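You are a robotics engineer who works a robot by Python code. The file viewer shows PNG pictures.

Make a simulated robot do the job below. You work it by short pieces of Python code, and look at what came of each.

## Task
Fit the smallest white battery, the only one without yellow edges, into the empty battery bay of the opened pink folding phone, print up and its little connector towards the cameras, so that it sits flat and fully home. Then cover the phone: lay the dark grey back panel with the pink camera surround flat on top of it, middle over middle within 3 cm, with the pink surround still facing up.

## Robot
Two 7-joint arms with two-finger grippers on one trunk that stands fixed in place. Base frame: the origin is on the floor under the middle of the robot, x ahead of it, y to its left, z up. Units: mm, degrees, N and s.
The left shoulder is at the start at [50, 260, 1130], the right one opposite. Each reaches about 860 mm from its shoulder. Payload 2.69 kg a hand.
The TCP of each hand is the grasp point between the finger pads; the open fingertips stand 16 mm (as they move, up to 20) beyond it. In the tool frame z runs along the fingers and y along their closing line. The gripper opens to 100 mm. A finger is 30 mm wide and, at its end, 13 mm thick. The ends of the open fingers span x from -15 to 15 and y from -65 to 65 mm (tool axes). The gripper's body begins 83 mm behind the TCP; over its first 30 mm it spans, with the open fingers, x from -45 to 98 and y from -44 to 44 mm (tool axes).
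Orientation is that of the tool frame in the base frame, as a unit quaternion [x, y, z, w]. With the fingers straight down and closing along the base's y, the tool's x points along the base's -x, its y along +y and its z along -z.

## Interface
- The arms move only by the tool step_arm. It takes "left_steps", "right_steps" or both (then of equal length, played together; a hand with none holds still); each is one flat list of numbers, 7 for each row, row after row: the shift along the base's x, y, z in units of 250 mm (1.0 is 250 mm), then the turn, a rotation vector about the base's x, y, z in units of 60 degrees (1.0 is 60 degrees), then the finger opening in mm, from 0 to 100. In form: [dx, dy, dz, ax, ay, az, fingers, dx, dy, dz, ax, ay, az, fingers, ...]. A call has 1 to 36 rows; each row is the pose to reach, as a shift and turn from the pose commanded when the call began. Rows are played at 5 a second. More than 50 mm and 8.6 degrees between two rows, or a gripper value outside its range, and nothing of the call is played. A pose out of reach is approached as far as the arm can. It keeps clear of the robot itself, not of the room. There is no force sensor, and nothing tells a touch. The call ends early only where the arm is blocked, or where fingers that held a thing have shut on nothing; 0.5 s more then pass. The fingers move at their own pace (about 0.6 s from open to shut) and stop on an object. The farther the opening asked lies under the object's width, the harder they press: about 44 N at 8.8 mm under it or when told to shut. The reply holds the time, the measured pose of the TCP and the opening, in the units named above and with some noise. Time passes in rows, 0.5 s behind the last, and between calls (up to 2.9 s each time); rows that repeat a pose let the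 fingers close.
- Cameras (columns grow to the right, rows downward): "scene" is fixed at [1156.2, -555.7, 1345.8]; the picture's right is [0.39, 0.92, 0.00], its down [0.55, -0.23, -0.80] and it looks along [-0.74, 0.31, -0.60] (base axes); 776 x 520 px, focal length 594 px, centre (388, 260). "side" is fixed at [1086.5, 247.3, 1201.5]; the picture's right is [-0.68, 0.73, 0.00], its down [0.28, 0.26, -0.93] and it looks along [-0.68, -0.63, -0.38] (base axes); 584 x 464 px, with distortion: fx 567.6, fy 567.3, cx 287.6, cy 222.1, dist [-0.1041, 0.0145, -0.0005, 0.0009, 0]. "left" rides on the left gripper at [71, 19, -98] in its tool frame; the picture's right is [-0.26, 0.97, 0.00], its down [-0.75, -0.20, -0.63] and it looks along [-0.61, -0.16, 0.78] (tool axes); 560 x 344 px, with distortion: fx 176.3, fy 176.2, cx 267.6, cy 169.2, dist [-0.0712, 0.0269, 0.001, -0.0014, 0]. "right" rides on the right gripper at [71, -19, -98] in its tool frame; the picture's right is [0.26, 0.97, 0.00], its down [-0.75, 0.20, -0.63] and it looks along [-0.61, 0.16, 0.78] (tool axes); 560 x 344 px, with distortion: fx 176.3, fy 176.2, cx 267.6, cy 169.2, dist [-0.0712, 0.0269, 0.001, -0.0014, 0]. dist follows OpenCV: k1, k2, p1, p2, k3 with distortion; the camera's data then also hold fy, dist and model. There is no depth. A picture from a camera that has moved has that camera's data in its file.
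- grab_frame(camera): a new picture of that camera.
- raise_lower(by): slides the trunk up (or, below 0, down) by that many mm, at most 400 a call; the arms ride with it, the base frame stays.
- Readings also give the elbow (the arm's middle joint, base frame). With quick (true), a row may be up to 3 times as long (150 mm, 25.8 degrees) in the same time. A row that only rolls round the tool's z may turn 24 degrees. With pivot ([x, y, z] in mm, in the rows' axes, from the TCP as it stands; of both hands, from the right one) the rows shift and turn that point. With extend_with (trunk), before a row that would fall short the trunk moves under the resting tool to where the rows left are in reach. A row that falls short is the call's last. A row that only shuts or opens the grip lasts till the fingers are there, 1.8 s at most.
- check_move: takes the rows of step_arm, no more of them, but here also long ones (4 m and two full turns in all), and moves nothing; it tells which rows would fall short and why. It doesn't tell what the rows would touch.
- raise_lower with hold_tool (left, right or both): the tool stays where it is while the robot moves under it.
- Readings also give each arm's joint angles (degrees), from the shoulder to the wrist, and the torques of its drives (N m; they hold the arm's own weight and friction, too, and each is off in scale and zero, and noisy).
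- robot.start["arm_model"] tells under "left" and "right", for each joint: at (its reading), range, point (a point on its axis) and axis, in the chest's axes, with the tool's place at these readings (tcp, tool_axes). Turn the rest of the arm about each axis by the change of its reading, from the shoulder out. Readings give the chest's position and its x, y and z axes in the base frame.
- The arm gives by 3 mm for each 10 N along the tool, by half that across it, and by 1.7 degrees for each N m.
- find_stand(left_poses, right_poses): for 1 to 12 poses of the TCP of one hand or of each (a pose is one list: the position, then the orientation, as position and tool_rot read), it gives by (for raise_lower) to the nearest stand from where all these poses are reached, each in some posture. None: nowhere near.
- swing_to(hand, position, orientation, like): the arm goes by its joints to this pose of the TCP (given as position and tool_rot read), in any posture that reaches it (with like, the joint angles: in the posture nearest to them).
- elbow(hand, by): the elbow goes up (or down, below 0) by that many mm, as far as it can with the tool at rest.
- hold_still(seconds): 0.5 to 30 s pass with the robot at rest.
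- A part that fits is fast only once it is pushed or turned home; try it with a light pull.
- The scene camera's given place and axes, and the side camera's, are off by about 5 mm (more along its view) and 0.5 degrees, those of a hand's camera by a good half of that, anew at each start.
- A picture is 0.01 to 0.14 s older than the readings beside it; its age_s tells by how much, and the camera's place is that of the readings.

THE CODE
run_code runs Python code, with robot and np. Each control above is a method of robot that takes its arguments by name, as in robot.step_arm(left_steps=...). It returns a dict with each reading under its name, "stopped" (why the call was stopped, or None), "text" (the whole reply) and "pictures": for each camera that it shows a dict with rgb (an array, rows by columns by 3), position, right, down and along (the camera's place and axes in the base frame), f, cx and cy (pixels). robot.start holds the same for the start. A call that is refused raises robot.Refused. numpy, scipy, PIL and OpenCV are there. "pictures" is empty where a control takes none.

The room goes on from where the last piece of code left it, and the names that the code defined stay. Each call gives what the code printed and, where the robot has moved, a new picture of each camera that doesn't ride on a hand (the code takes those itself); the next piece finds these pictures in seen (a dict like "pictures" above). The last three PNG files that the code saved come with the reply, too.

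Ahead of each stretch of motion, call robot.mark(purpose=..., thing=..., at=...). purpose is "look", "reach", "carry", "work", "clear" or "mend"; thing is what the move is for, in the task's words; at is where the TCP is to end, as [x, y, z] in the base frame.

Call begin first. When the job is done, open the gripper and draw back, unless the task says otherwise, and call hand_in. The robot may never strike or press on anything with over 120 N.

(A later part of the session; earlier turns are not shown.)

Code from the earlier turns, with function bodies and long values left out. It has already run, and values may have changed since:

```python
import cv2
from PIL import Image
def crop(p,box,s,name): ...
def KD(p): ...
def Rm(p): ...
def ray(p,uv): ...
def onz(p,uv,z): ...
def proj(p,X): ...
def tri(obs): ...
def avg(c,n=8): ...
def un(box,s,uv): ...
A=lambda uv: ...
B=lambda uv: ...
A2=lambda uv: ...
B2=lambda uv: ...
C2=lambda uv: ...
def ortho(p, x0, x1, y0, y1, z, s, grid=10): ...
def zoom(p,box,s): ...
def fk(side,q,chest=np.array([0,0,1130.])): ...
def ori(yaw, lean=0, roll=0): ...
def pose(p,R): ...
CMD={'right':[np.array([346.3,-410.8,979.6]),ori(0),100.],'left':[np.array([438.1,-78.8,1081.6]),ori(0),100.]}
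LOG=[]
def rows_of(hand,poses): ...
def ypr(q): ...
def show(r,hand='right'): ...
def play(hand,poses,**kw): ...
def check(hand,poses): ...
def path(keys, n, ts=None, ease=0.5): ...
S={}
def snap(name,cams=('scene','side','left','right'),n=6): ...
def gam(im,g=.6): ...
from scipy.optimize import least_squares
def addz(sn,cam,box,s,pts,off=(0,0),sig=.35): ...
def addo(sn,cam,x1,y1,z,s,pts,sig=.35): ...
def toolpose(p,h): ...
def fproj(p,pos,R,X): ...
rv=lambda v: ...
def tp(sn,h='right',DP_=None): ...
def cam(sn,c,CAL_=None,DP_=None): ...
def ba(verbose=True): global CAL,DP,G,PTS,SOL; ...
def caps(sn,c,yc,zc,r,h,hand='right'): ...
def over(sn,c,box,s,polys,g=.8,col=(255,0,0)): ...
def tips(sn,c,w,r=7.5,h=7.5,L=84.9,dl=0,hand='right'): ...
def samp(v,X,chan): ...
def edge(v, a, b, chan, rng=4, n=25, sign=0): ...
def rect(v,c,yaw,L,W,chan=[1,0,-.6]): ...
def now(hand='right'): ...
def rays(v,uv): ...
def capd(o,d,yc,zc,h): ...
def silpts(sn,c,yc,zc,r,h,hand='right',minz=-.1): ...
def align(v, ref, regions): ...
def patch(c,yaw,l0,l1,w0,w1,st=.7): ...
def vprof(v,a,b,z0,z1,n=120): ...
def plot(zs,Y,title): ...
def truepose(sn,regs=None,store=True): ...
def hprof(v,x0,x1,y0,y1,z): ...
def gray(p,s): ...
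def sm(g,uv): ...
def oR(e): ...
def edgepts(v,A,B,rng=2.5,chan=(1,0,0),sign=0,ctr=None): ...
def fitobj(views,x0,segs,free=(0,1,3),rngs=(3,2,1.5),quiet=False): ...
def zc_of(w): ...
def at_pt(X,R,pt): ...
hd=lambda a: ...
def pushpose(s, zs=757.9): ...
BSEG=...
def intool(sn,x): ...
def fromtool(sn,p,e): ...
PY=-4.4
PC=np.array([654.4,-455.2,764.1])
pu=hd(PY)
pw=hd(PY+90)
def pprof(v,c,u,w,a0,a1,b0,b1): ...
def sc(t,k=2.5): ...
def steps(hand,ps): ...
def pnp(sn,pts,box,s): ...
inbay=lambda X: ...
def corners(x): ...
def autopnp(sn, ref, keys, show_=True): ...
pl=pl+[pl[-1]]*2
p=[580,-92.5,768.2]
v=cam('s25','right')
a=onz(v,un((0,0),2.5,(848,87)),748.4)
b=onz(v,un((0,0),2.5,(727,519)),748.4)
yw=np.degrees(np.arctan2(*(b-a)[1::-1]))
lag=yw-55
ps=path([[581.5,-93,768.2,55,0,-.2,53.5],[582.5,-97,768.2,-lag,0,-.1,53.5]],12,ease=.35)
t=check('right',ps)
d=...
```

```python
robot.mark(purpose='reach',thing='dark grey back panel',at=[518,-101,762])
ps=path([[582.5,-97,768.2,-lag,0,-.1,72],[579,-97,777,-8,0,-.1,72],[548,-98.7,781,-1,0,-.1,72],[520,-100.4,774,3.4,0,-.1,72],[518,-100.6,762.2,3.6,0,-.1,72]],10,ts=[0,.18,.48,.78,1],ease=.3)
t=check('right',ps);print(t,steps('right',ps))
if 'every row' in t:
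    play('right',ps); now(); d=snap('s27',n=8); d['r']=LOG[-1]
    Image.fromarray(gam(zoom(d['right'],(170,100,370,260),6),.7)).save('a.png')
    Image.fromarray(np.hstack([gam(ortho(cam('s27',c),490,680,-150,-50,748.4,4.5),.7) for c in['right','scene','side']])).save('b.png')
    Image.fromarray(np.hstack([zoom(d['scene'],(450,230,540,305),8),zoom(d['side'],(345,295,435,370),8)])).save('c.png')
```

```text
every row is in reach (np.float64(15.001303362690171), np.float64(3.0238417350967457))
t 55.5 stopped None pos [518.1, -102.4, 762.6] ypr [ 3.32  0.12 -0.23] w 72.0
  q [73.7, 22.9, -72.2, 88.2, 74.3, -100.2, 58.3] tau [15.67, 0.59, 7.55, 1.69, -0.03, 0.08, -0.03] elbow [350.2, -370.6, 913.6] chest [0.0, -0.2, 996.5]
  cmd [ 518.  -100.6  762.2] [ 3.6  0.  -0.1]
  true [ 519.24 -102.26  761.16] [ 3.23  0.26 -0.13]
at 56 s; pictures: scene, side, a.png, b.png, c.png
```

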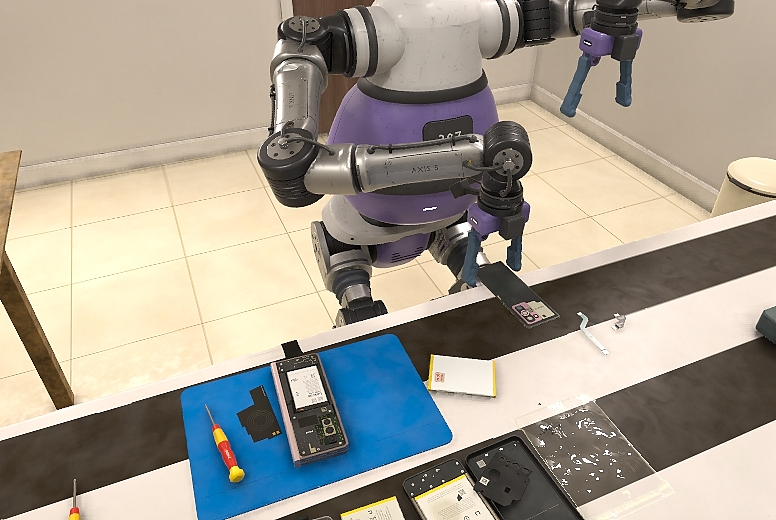

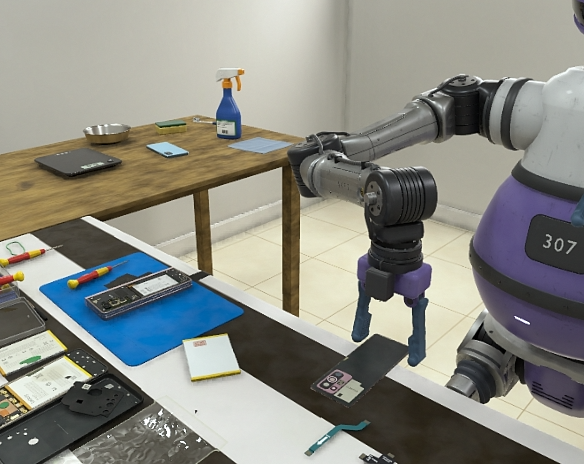

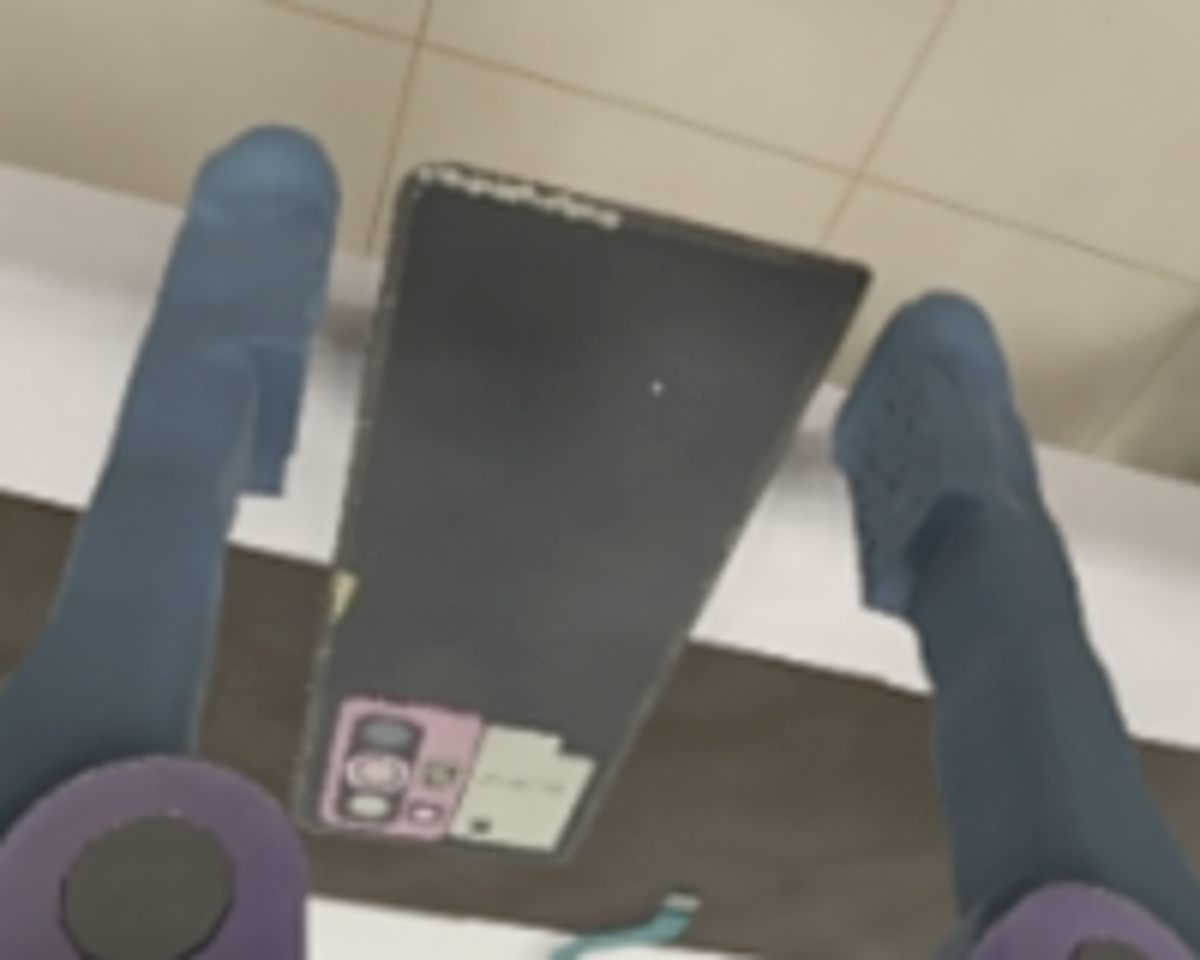

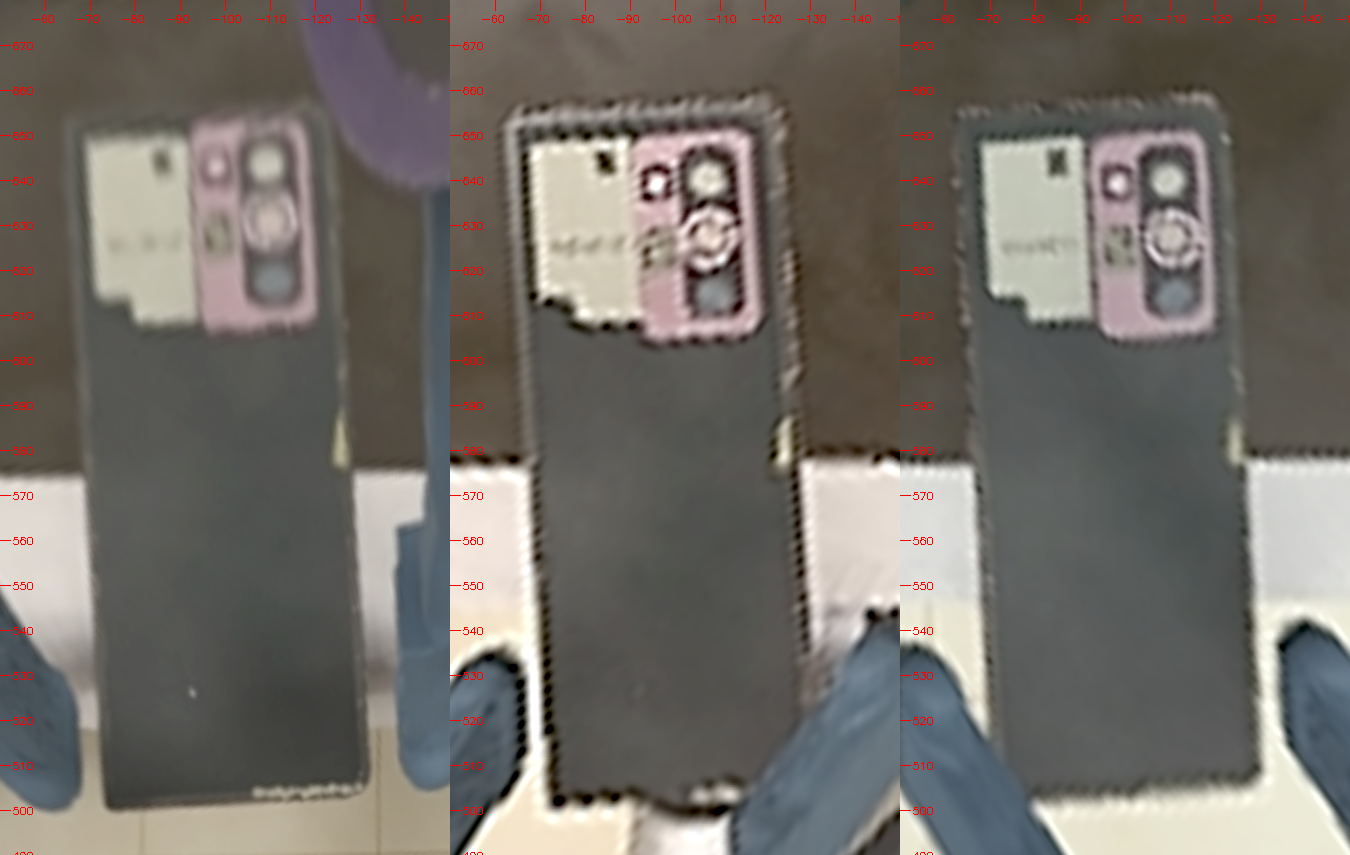

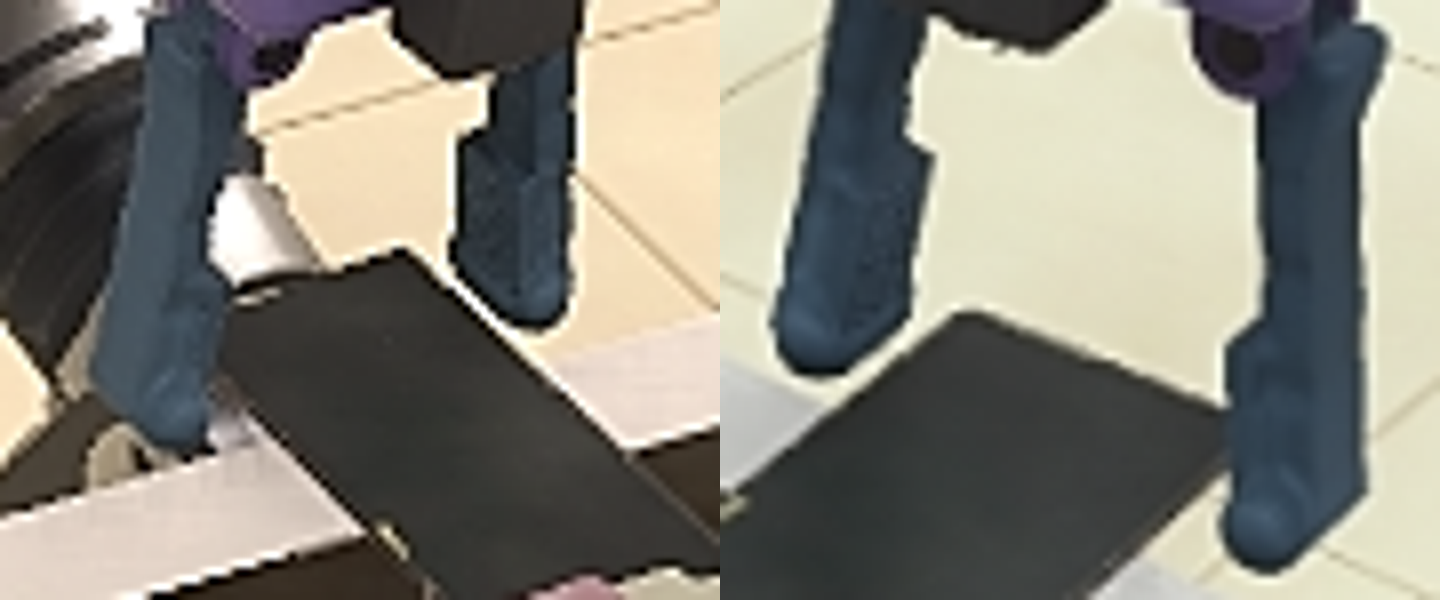

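```python
Rg=ori(3.7,-.1,0);p=np.array([518,-99.8,762.1])
play('right',[(p,Rg,63),(p,Rg,52)])
if LOG[-1]['right_width']>56:
    robot.mark(purpose='carry',thing='dark grey back panel',at=[617,-455,786])
    play('right',[(p+[0,0,2],Rg,52),(p+[.5,0,7],Rg,52),(p+[2,-1,13],Rg,52),(p+[5,-3,17],Rg,52)])
now(); d=snap('s28',n=8); d['r']=LOG[-1]
Image.fromarray(np.hstack([gam(zoom(S[k]['right'],(190,100,350,260),4.5),.7) for k in['s27','s28']])).save('a.png')
Image.fromarray(np.hstack([gam(ortho(cam('s28',c),490,680,-150,-50,765.4,4.5),.7) for c in['right','scene','side']])).save('b.png')
Image.fromarray(zoom(d['side'],(295,295,435,415),7)).save('c.png')
```

```text
t 56.3 stopped None pos [518.2, -99.9, 762.2] ypr [ 3.67 -0.01  0.23] w 59.3
  q [73.9, 22.4, -72.4, 87.9, 74.3, -100.6, 58.0] tau [15.93, -0.16, 7.65, 1.98, -0.03, -0.03, 0.02] elbow [351.7, -367.2, 916.3] chest [-0.1, -0.2, 996.5]
  cmd [518.  -99.8 762.1] [ 3.7 -0.1  0. ]
t 57.4 stopped None pos [523.3, -103.8, 777.2] ypr [ 3.67 -0.01  0.23] w 59.3
  q [75.4, 22.4, -71.4, 87.0, 75.5, -102.1, 57.0] tau [16.01, -0.5, 7.45, 1.99, -0.01, -0.06, 0.03] elbow [355.0, -368.3, 923.3] chest [-0.1, -0.2, 996.5]
  cmd [ 523.  -102.8  779.1] [ 3.7 -0.1  0. ]
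  true [ 523.71 -104.83  777.67] [ 3.82 -0.05  0.19]
at 57 s; pictures: scene, side, a.png, b.png, c.png
```

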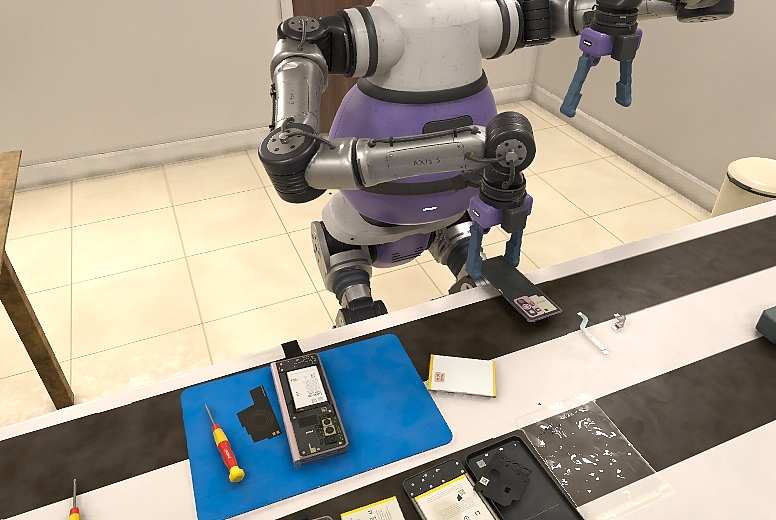

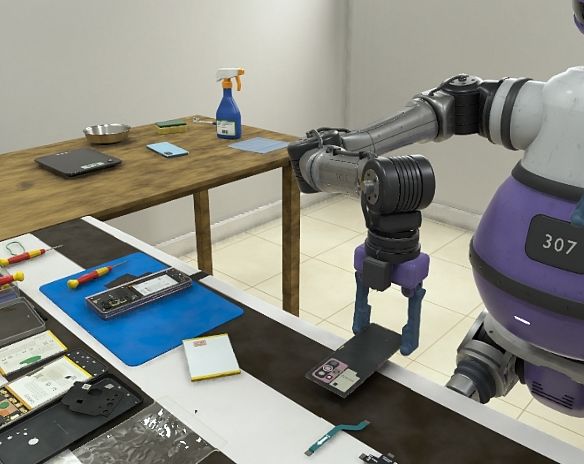

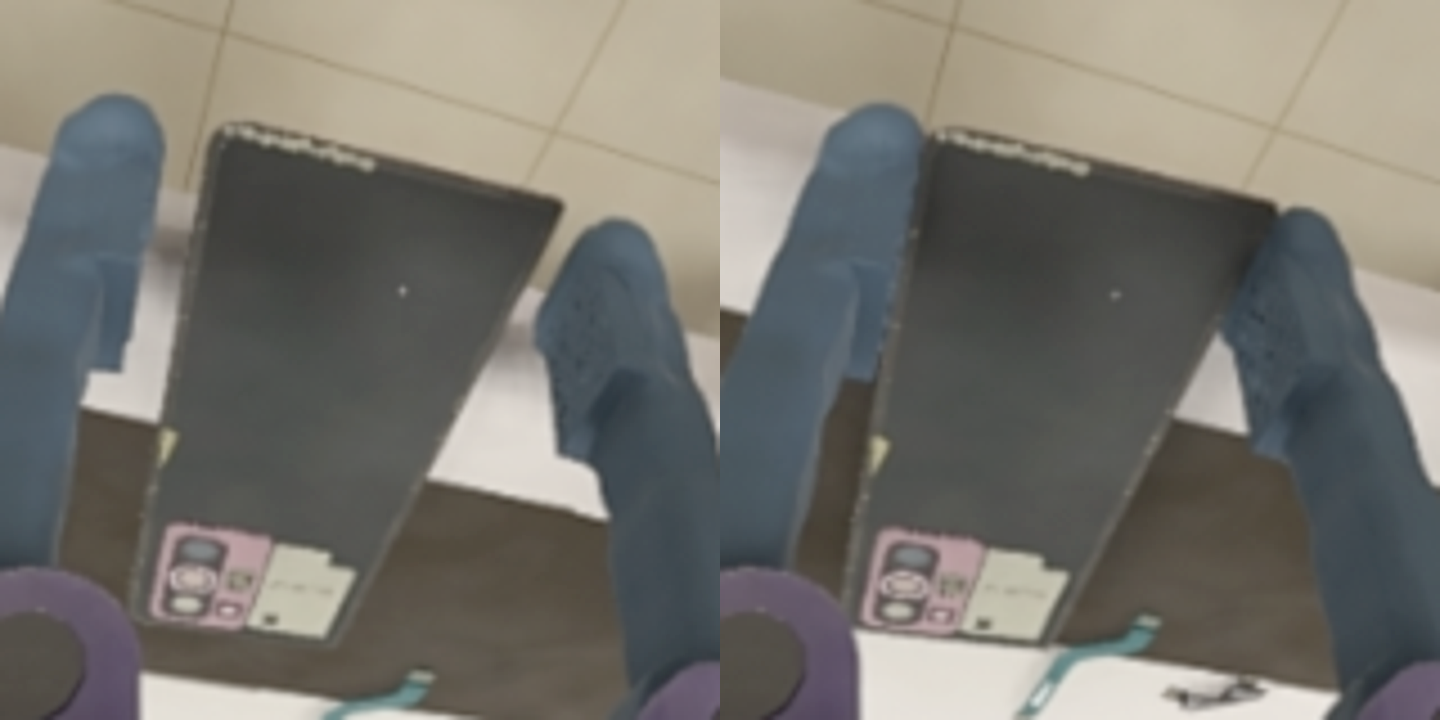

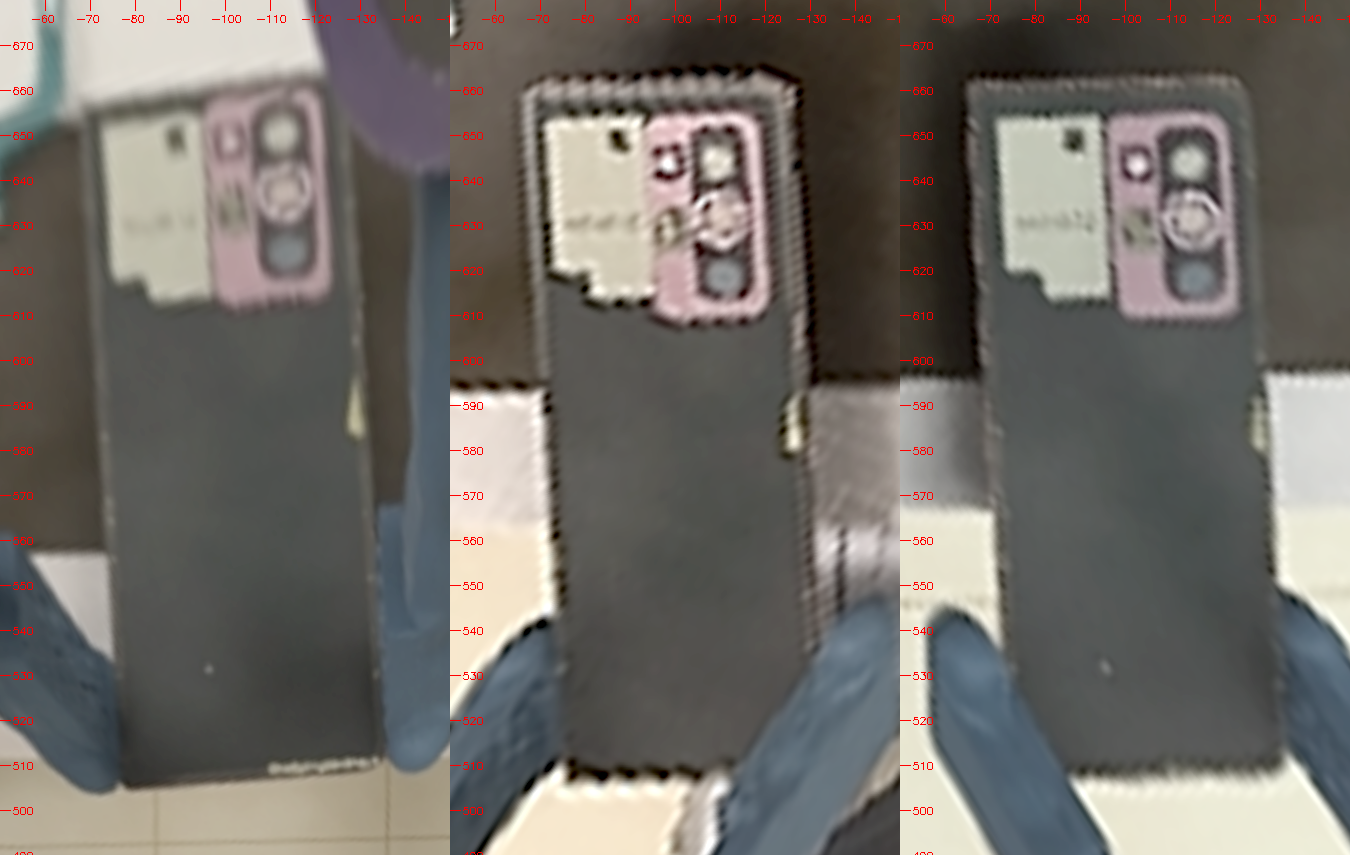

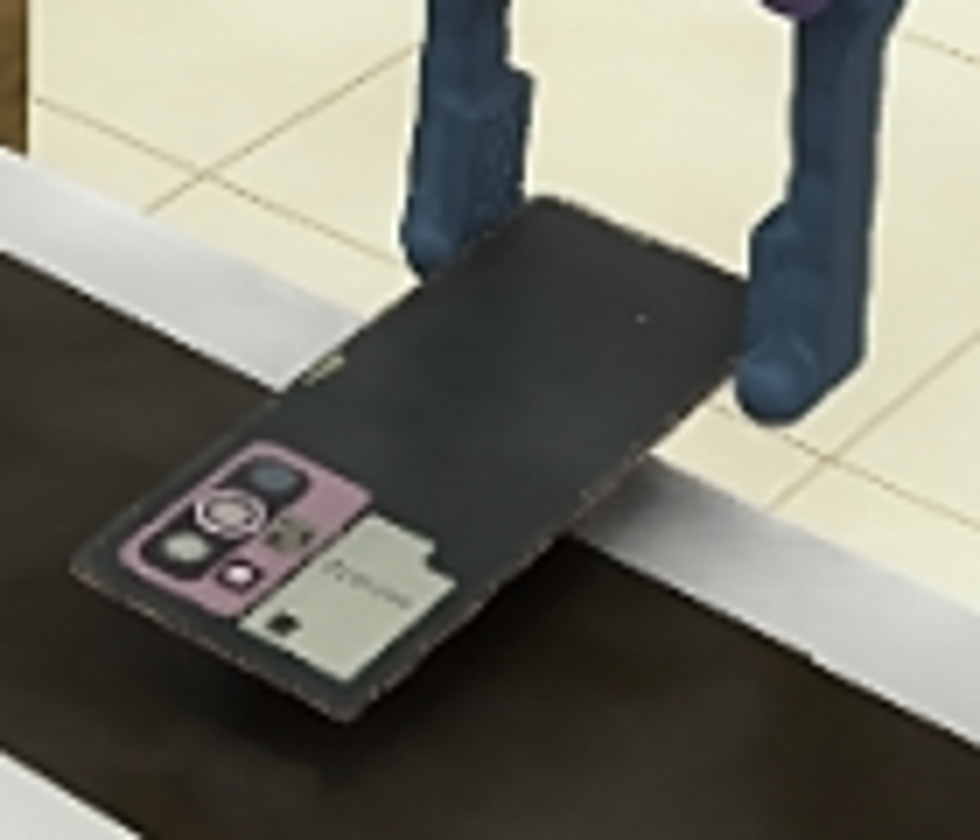

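```python
ps=path([[523,-102.8,779.1,3.7,-.1,0,52],[550,-150,803,2.6,0,0,52],[592,-300,815,-1,0,0,52],[612,-435,806,-4,-.5,0,52],[614,-454.4,795,-4.4,-1,0,52]],16,ts=[0,.2,.52,.86,1],ease=.3)
t=check('right',ps+[([614,-454.4,783],ori(-4.4,-2.5),52)]);print(t,steps('right',ps))
def orthoP(v,z,s=4.5):
    a,b=np.meshgrid(np.arange(115,-70,-1/s),np.arange(48,-52,-1/s),indexing='ij');X=PC+a[...,None]*pu+b[...,None]*pw;X[...,2]=z
    uv=fproj(v,v['position'],v['R'],X.reshape(-1,3)).reshape(a.shape+(2,)).astype(np.float32)
    im=gam(cv2.remap(v['rgb'],uv[...,0],uv[...,1],cv2.INTER_CUBIC),.7).copy()
    for q in range(-60,111,10): r=int((115-q)*s);cv2.line(im,(0,r),(10,r),(255,0,0));cv2.putText(im,str(q),(12,r+4),0,.35,(255,0,0))
    for q in range(-40,41,10): c=int((48-q)*s);cv2.line(im,(c,0),(c,10),(255,0,0));cv2.putText(im,str(q),(c-10,22),0,.35,(255,0,0))
    return im
if 'every row' in t:
    play('right',ps); now(); d=snap('s29',n=8); d['r']=LOG[-1]
    Image.fromarray(gam(zoom(d['right'],(160,90,380,270),5.5),.7)).save('a.png')
    Image.fromarray(np.hstack([orthoP(cam('s28','scene'),764.8,4),orthoP(cam('s29','scene'),781,4),orthoP(cam('s28','side'),764.8,4),orthoP(cam('s29','side'),781,4)])).save('b.png')
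    Image.fromarray(np.hstack([zoom(d['scene'],(260,320,370,480),5),zoom(d['side'],(75,225,215,325),8)])).save('c.png')
    x2=fitobj([cam('s28',c) for c in['scene','side']],np.r_[PC+[-1,0,-1.2],PY,0,0],BSEG,range(5),rngs=(2,1.5));corners(x2)
    x2=fitobj([cam('s0',c) for c in['scene','side']],[707.7,-364.5,752.4,139.8,0,0],BSEG,range(5),rngs=(2,1.5))
```

```text
every row is in reach (np.float64(42.18135730821392), np.float64(0.9847017468168461))
t 61.2 stopped None pos [615.2, -455.8, 795.5] ypr [-4.7  -1.04 -0.19] w 59.3
  q [79.8, 43.2, -66.2, 52.3, 74.1, -99.5, 11.1] tau [17.05, 1.84, 5.58, 2.19, 0.08, -0.06, -0.04] elbow [303.4, -473.8, 956.4] chest [-0.1, -0.2, 996.6]
  cmd [ 614.  -454.4  795. ] [-4.4 -1.  -0. ]
  true [ 614.53 -455.36  794.86] [-4.71 -1.24 -0.2 ]
  obj [ 652.6  -454.24  762.7    -4.35   -0.84    0.  ] [(0, 34, 0.11), (1, 34, -0.07), (2, 27, 0.01), (3, 27, 0.05), (0, 34, 0.25), (1, 30, -0.15), (2, 13, -0.15), (3, 13, 0.08)]
  tail top [-36.27   0.79 762.2 ] tail bottom [-36.22   0.79 758.8 ] head top [ 32.52   0.84 763.2 ]
  obj [ 707.73 -364.4   752.36  140.02    0.09    0.  ] [(0, 37, 0.0), (1, 37, -0.0), (2, 25, -0.24), (3, 21, 0.01), (0, 40, 0.07), (1, 42, -0.14), (2, 14, -0.12), (3, 12, 0.55)]
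at 61 s; pictures: scene, side, a.png, b.png, c.png
```

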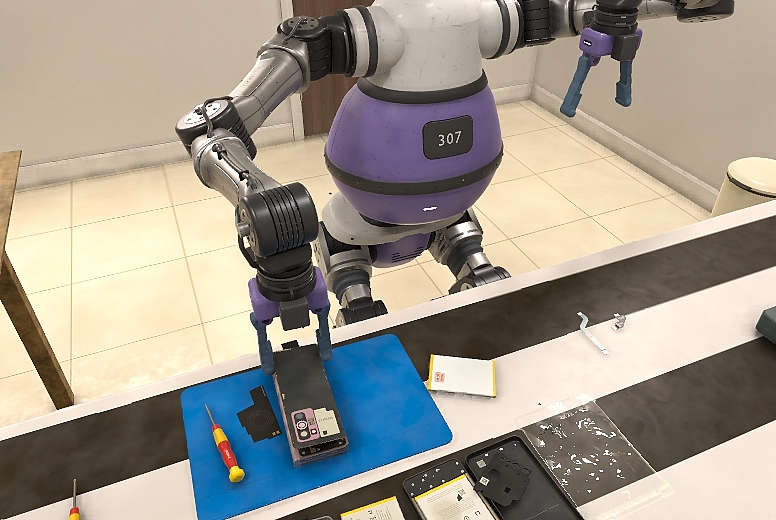

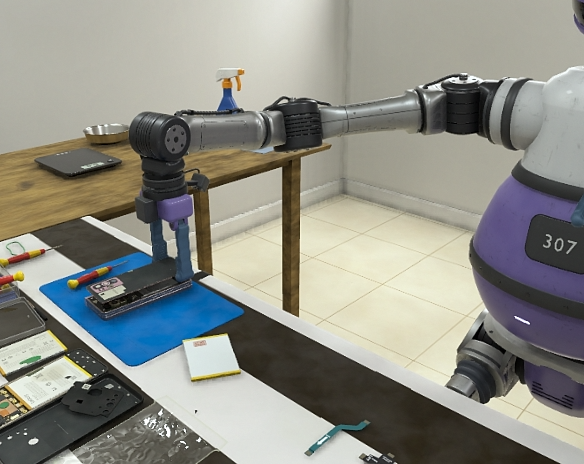

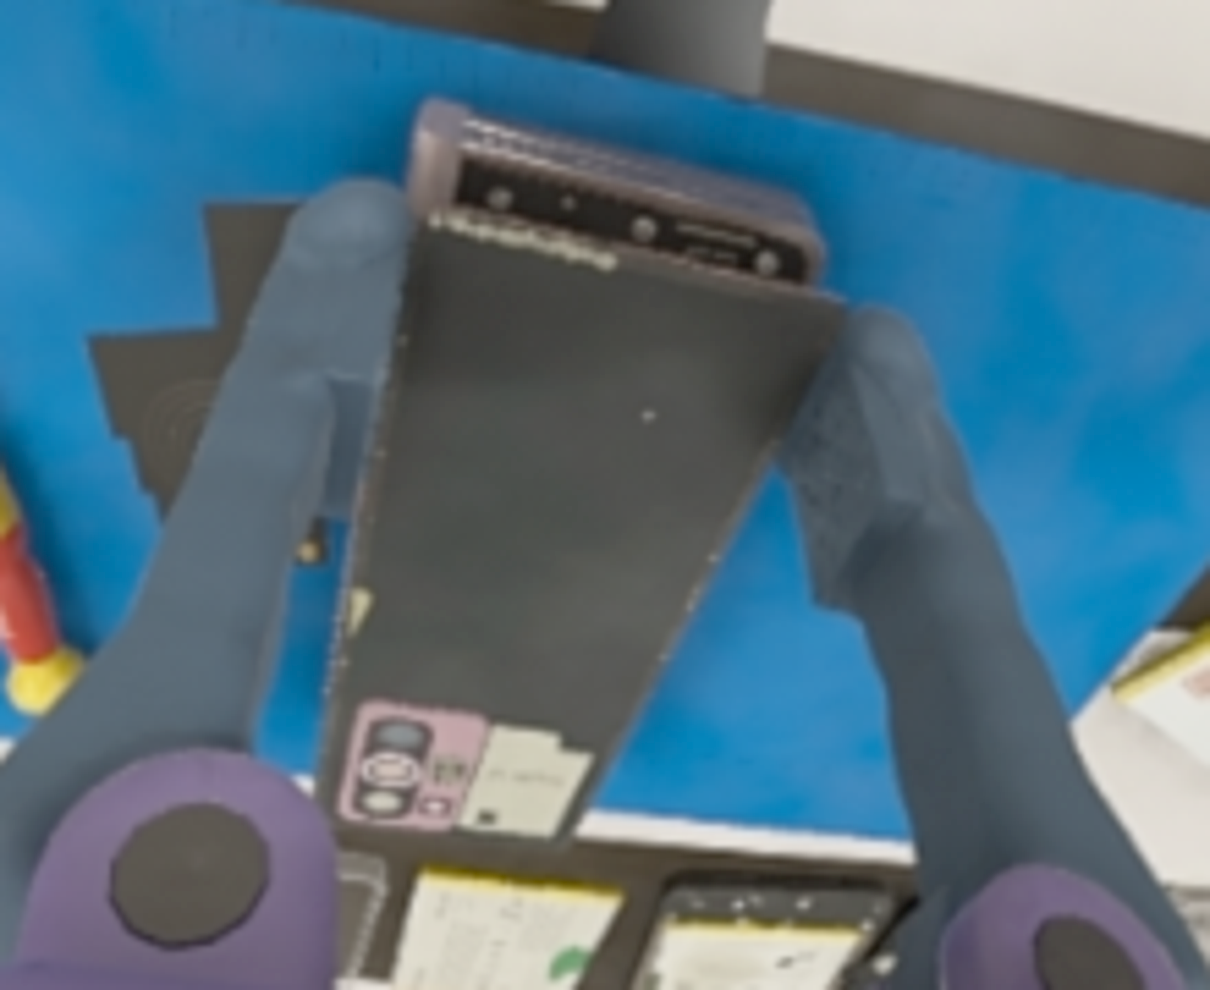

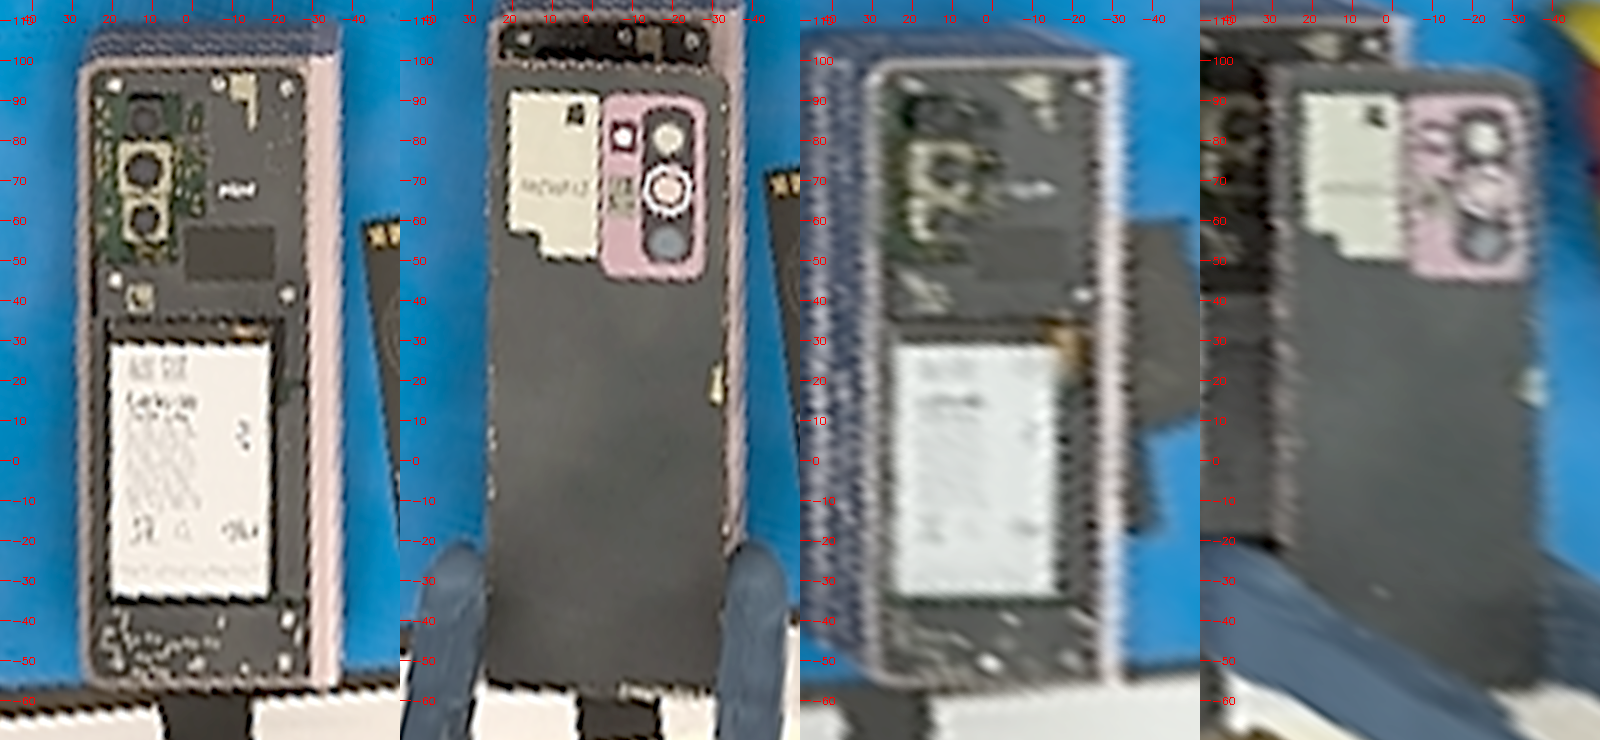

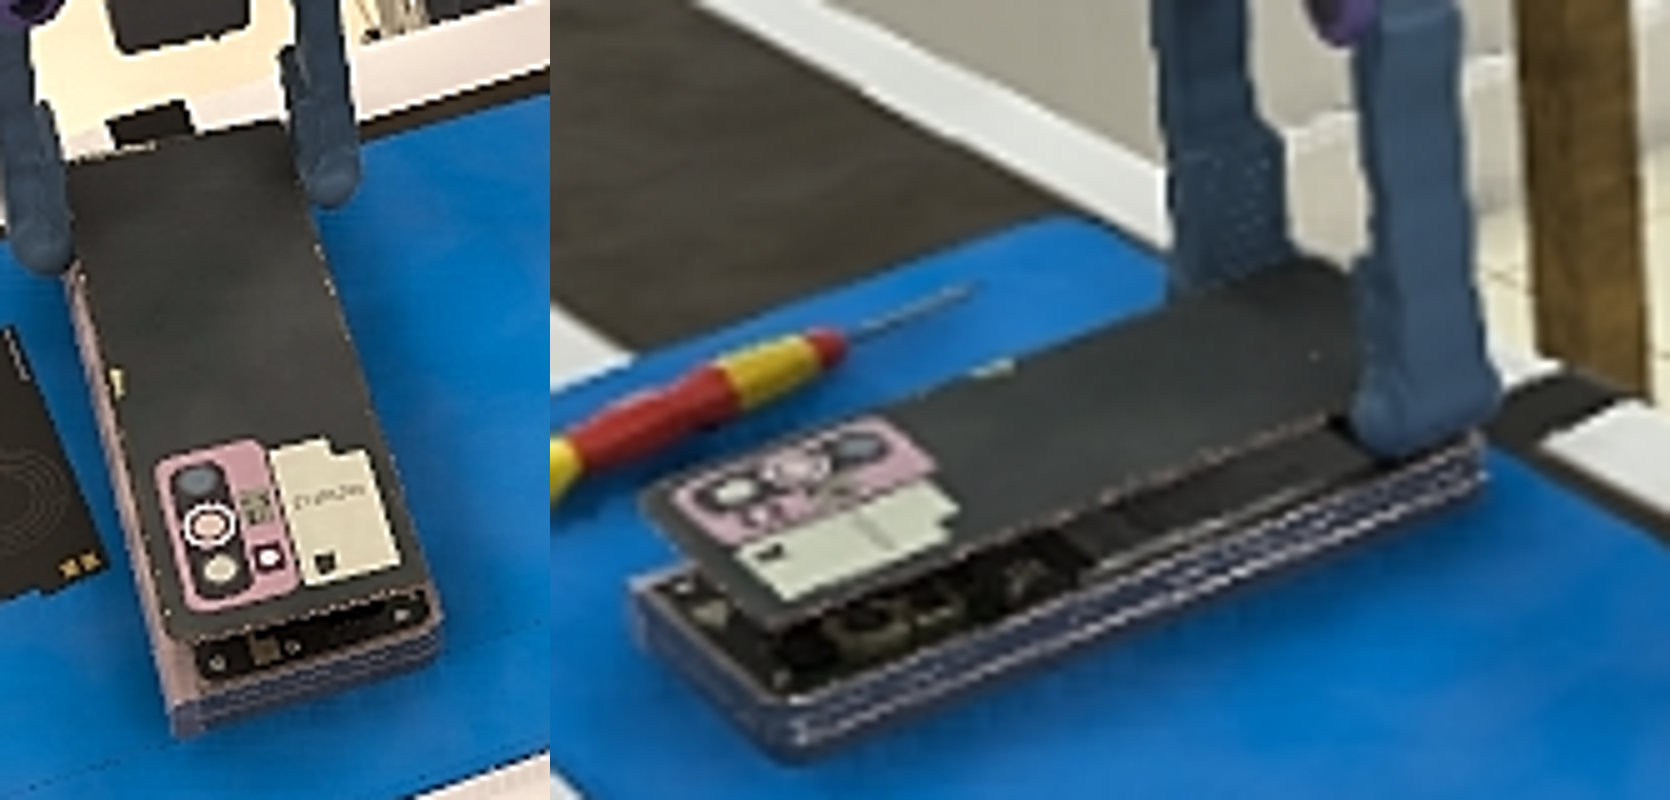

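```python
ps=path([[614,-454.4,795,-4.4,-1,0,52],[614.8,-454.4,786,-4.2,-2.7,.1,52]],4,ease=.6)
play('right',ps+[(ps[-1][0],ps[-1][1],52),(ps[-1][0],ps[-1][1],72)]); now(); d=snap('s30',n=6); d['r']=LOG[-1]
Image.fromarray(gam(zoom(d['right'],(160,90,380,270),5),.7)).save('a.png')
Image.fromarray(np.hstack([zoom(d['scene'],(260,320,370,480),5),zoom(d['side'],(75,225,215,325),8)])).save('c.png')
```

```text
t 62.8 stopped None pos [615.3, -455.8, 785.5] ypr [-4.13 -2.51  0.32] w 72.1
  q [79.6, 41.6, -66.8, 49.6, 73.5, -99.7, 9.5] tau [16.99, 1.59, 5.59, 1.68, 0.04, -0.07, 0.03] elbow [304.0, -465.7, 955.4] chest [-0.1, -0.2, 996.6]
  cmd [ 614.8 -454.4  786. ] [-4.2 -2.7  0.1]
  true [ 616.07 -455.75  784.26] [-4.29 -2.6   0.38]
at 63 s; pictures: scene, side, a.png, c.png
```

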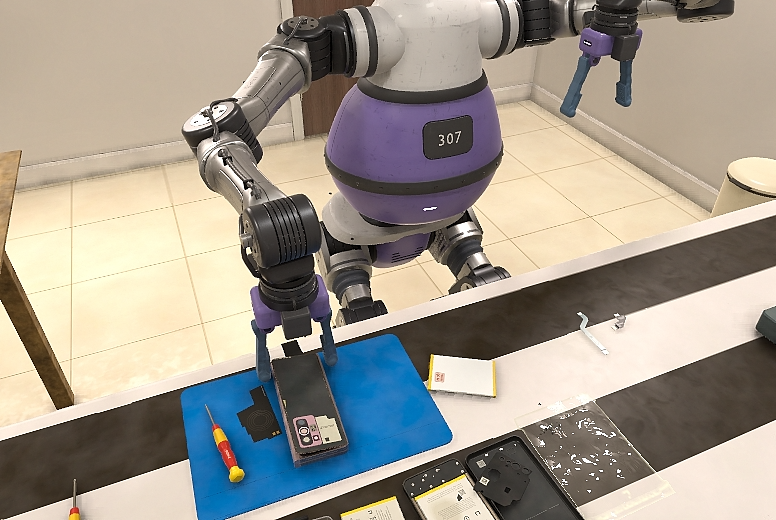

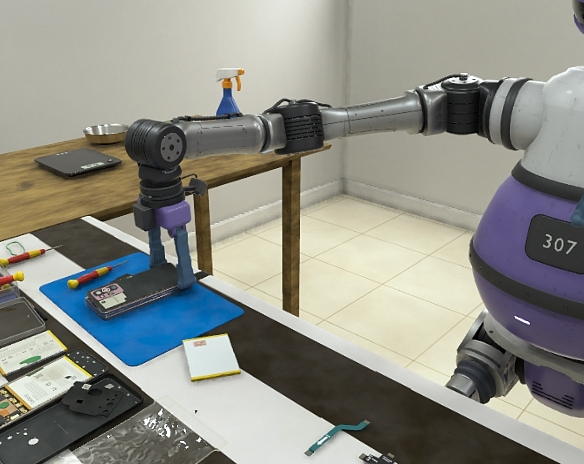

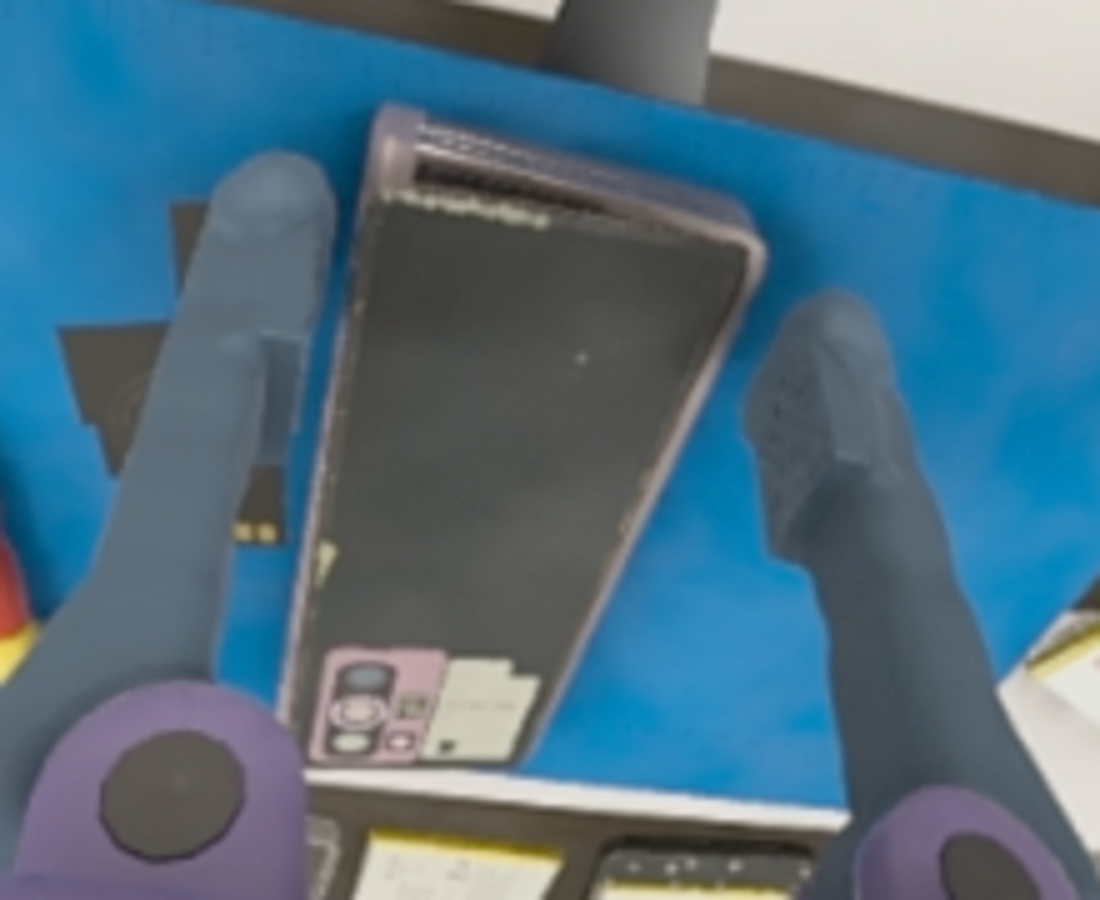

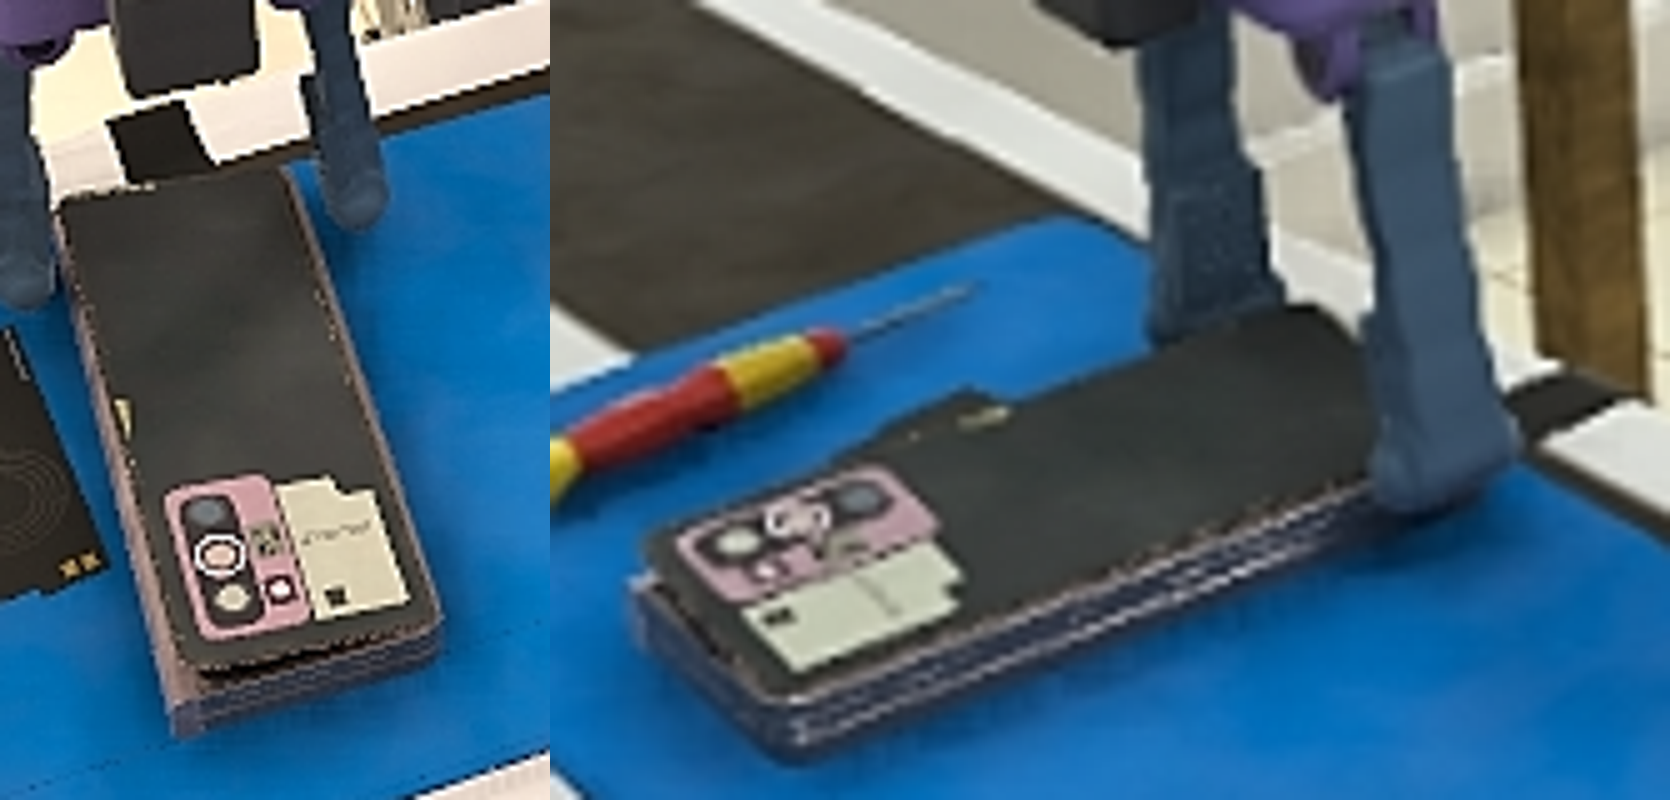

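```python
d=snap('s31',n=10)
Image.fromarray(gam(zoom(d['right'],(215,100,335,165),11),.55)).save('a.png')
Image.fromarray(np.hstack([gam(zoom(d['scene'],(285,410,355,475),10),.7),gam(zoom(d['side'],(78,268,148,333),10),.7)])).save('b.png')
# photometric fit of the panel's pose, template from the fixed cameras when it lay flat (s27)
XP0=np.array([579.3,-97.3,748.4,3.6,0,0])
def fitpanel(sn,x0,cams=('scene','side','right')):
    regs=[patch([0,0,.2],0,26,74,-1,26,.6),patch([0,0,1.5],0,26,72,-25,-1,.6),patch([0,0,0],0,-6,8,-29,-23,.5),patch([0,0,0],0,-76.5,-70,-28,0,.5)]
    T=[]
    for c in cams:
        vr=cam('s27',c);v=cam(sn,c)
        for sg in[0]:
            for X in regs: T.append((c,X,fproj(vr,vr['position'],vr['R'],XP0[:3]+X@oR(XP0[3:]).T)))
    x=np.array(x0,float)
    for sg in[2,1.2,.8]:
        gi={c:gray(cam(sn,c),sg) for c in cams};gr={c:gray(cam('s27',c),sg) for c in cams};vs={c:cam(sn,c) for c in cams}
        tt=[sm(gr[c],uv) for c,X,uv in T];tt=[(t-t.mean())/t.std() for t in tt]
        def res(x):
            R=oR(x[3:]);o=[]
            for (c,X,_),t in zip(T,tt):
                v=vs[c];a=sm(gi[c],fproj(v,v['position'],v['R'],x[:3]+X@R.T));o.append((a-a.mean())/a.std()-t)
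            return np.concatenate(o)
        f=least_squares(res,x,loss='soft_l1',f_scale=.4,jac=lambda x:np.stack([(res(x+e)-res(x-e))/.1 for e in np.eye(6)*.05],1));x=f.x
    R=oR(x[3:]);print('  panel',x,'in bay',inbay(x[:3]),'rms',np.sqrt(np.mean(f.fun**2)));print('  corners',[inbay(x[:3]+R@[a,b,0]) for a in(77,-77) for b in(29.5,-29.5)]);return x
xp=fitpanel('s31',[675.5,-460,769,-4.4,0,-5])
xp2=fitpanel('s29',[675,-460.3,781,-4.4,.5,0])
```

```text
panel [ 675.41 -460.82  768.98   -3.14    0.01   -8.3 ] in bay [ 21.38  -3.99 768.98] rms 0.37577188
  corners [array([ 97.72,  26.89, 764.72]), array([ 99.01, -31.47, 773.24]), array([-56.25,  23.5 , 764.73]), array([-54.96, -34.87, 773.25])]
  panel [ 674.48 -460.58  781.83   -4.61    1.09   -1.83] in bay [ 20.43  -3.82 781.83] rms 0.38136375
  corners [array([ 97.51,  25.38, 779.42]), array([ 97.32, -33.59, 781.31]), array([-56.46,  25.95, 782.35]), array([-56.65, -33.02, 784.23])]
at 63 s; pictures: a.png, b.png
```

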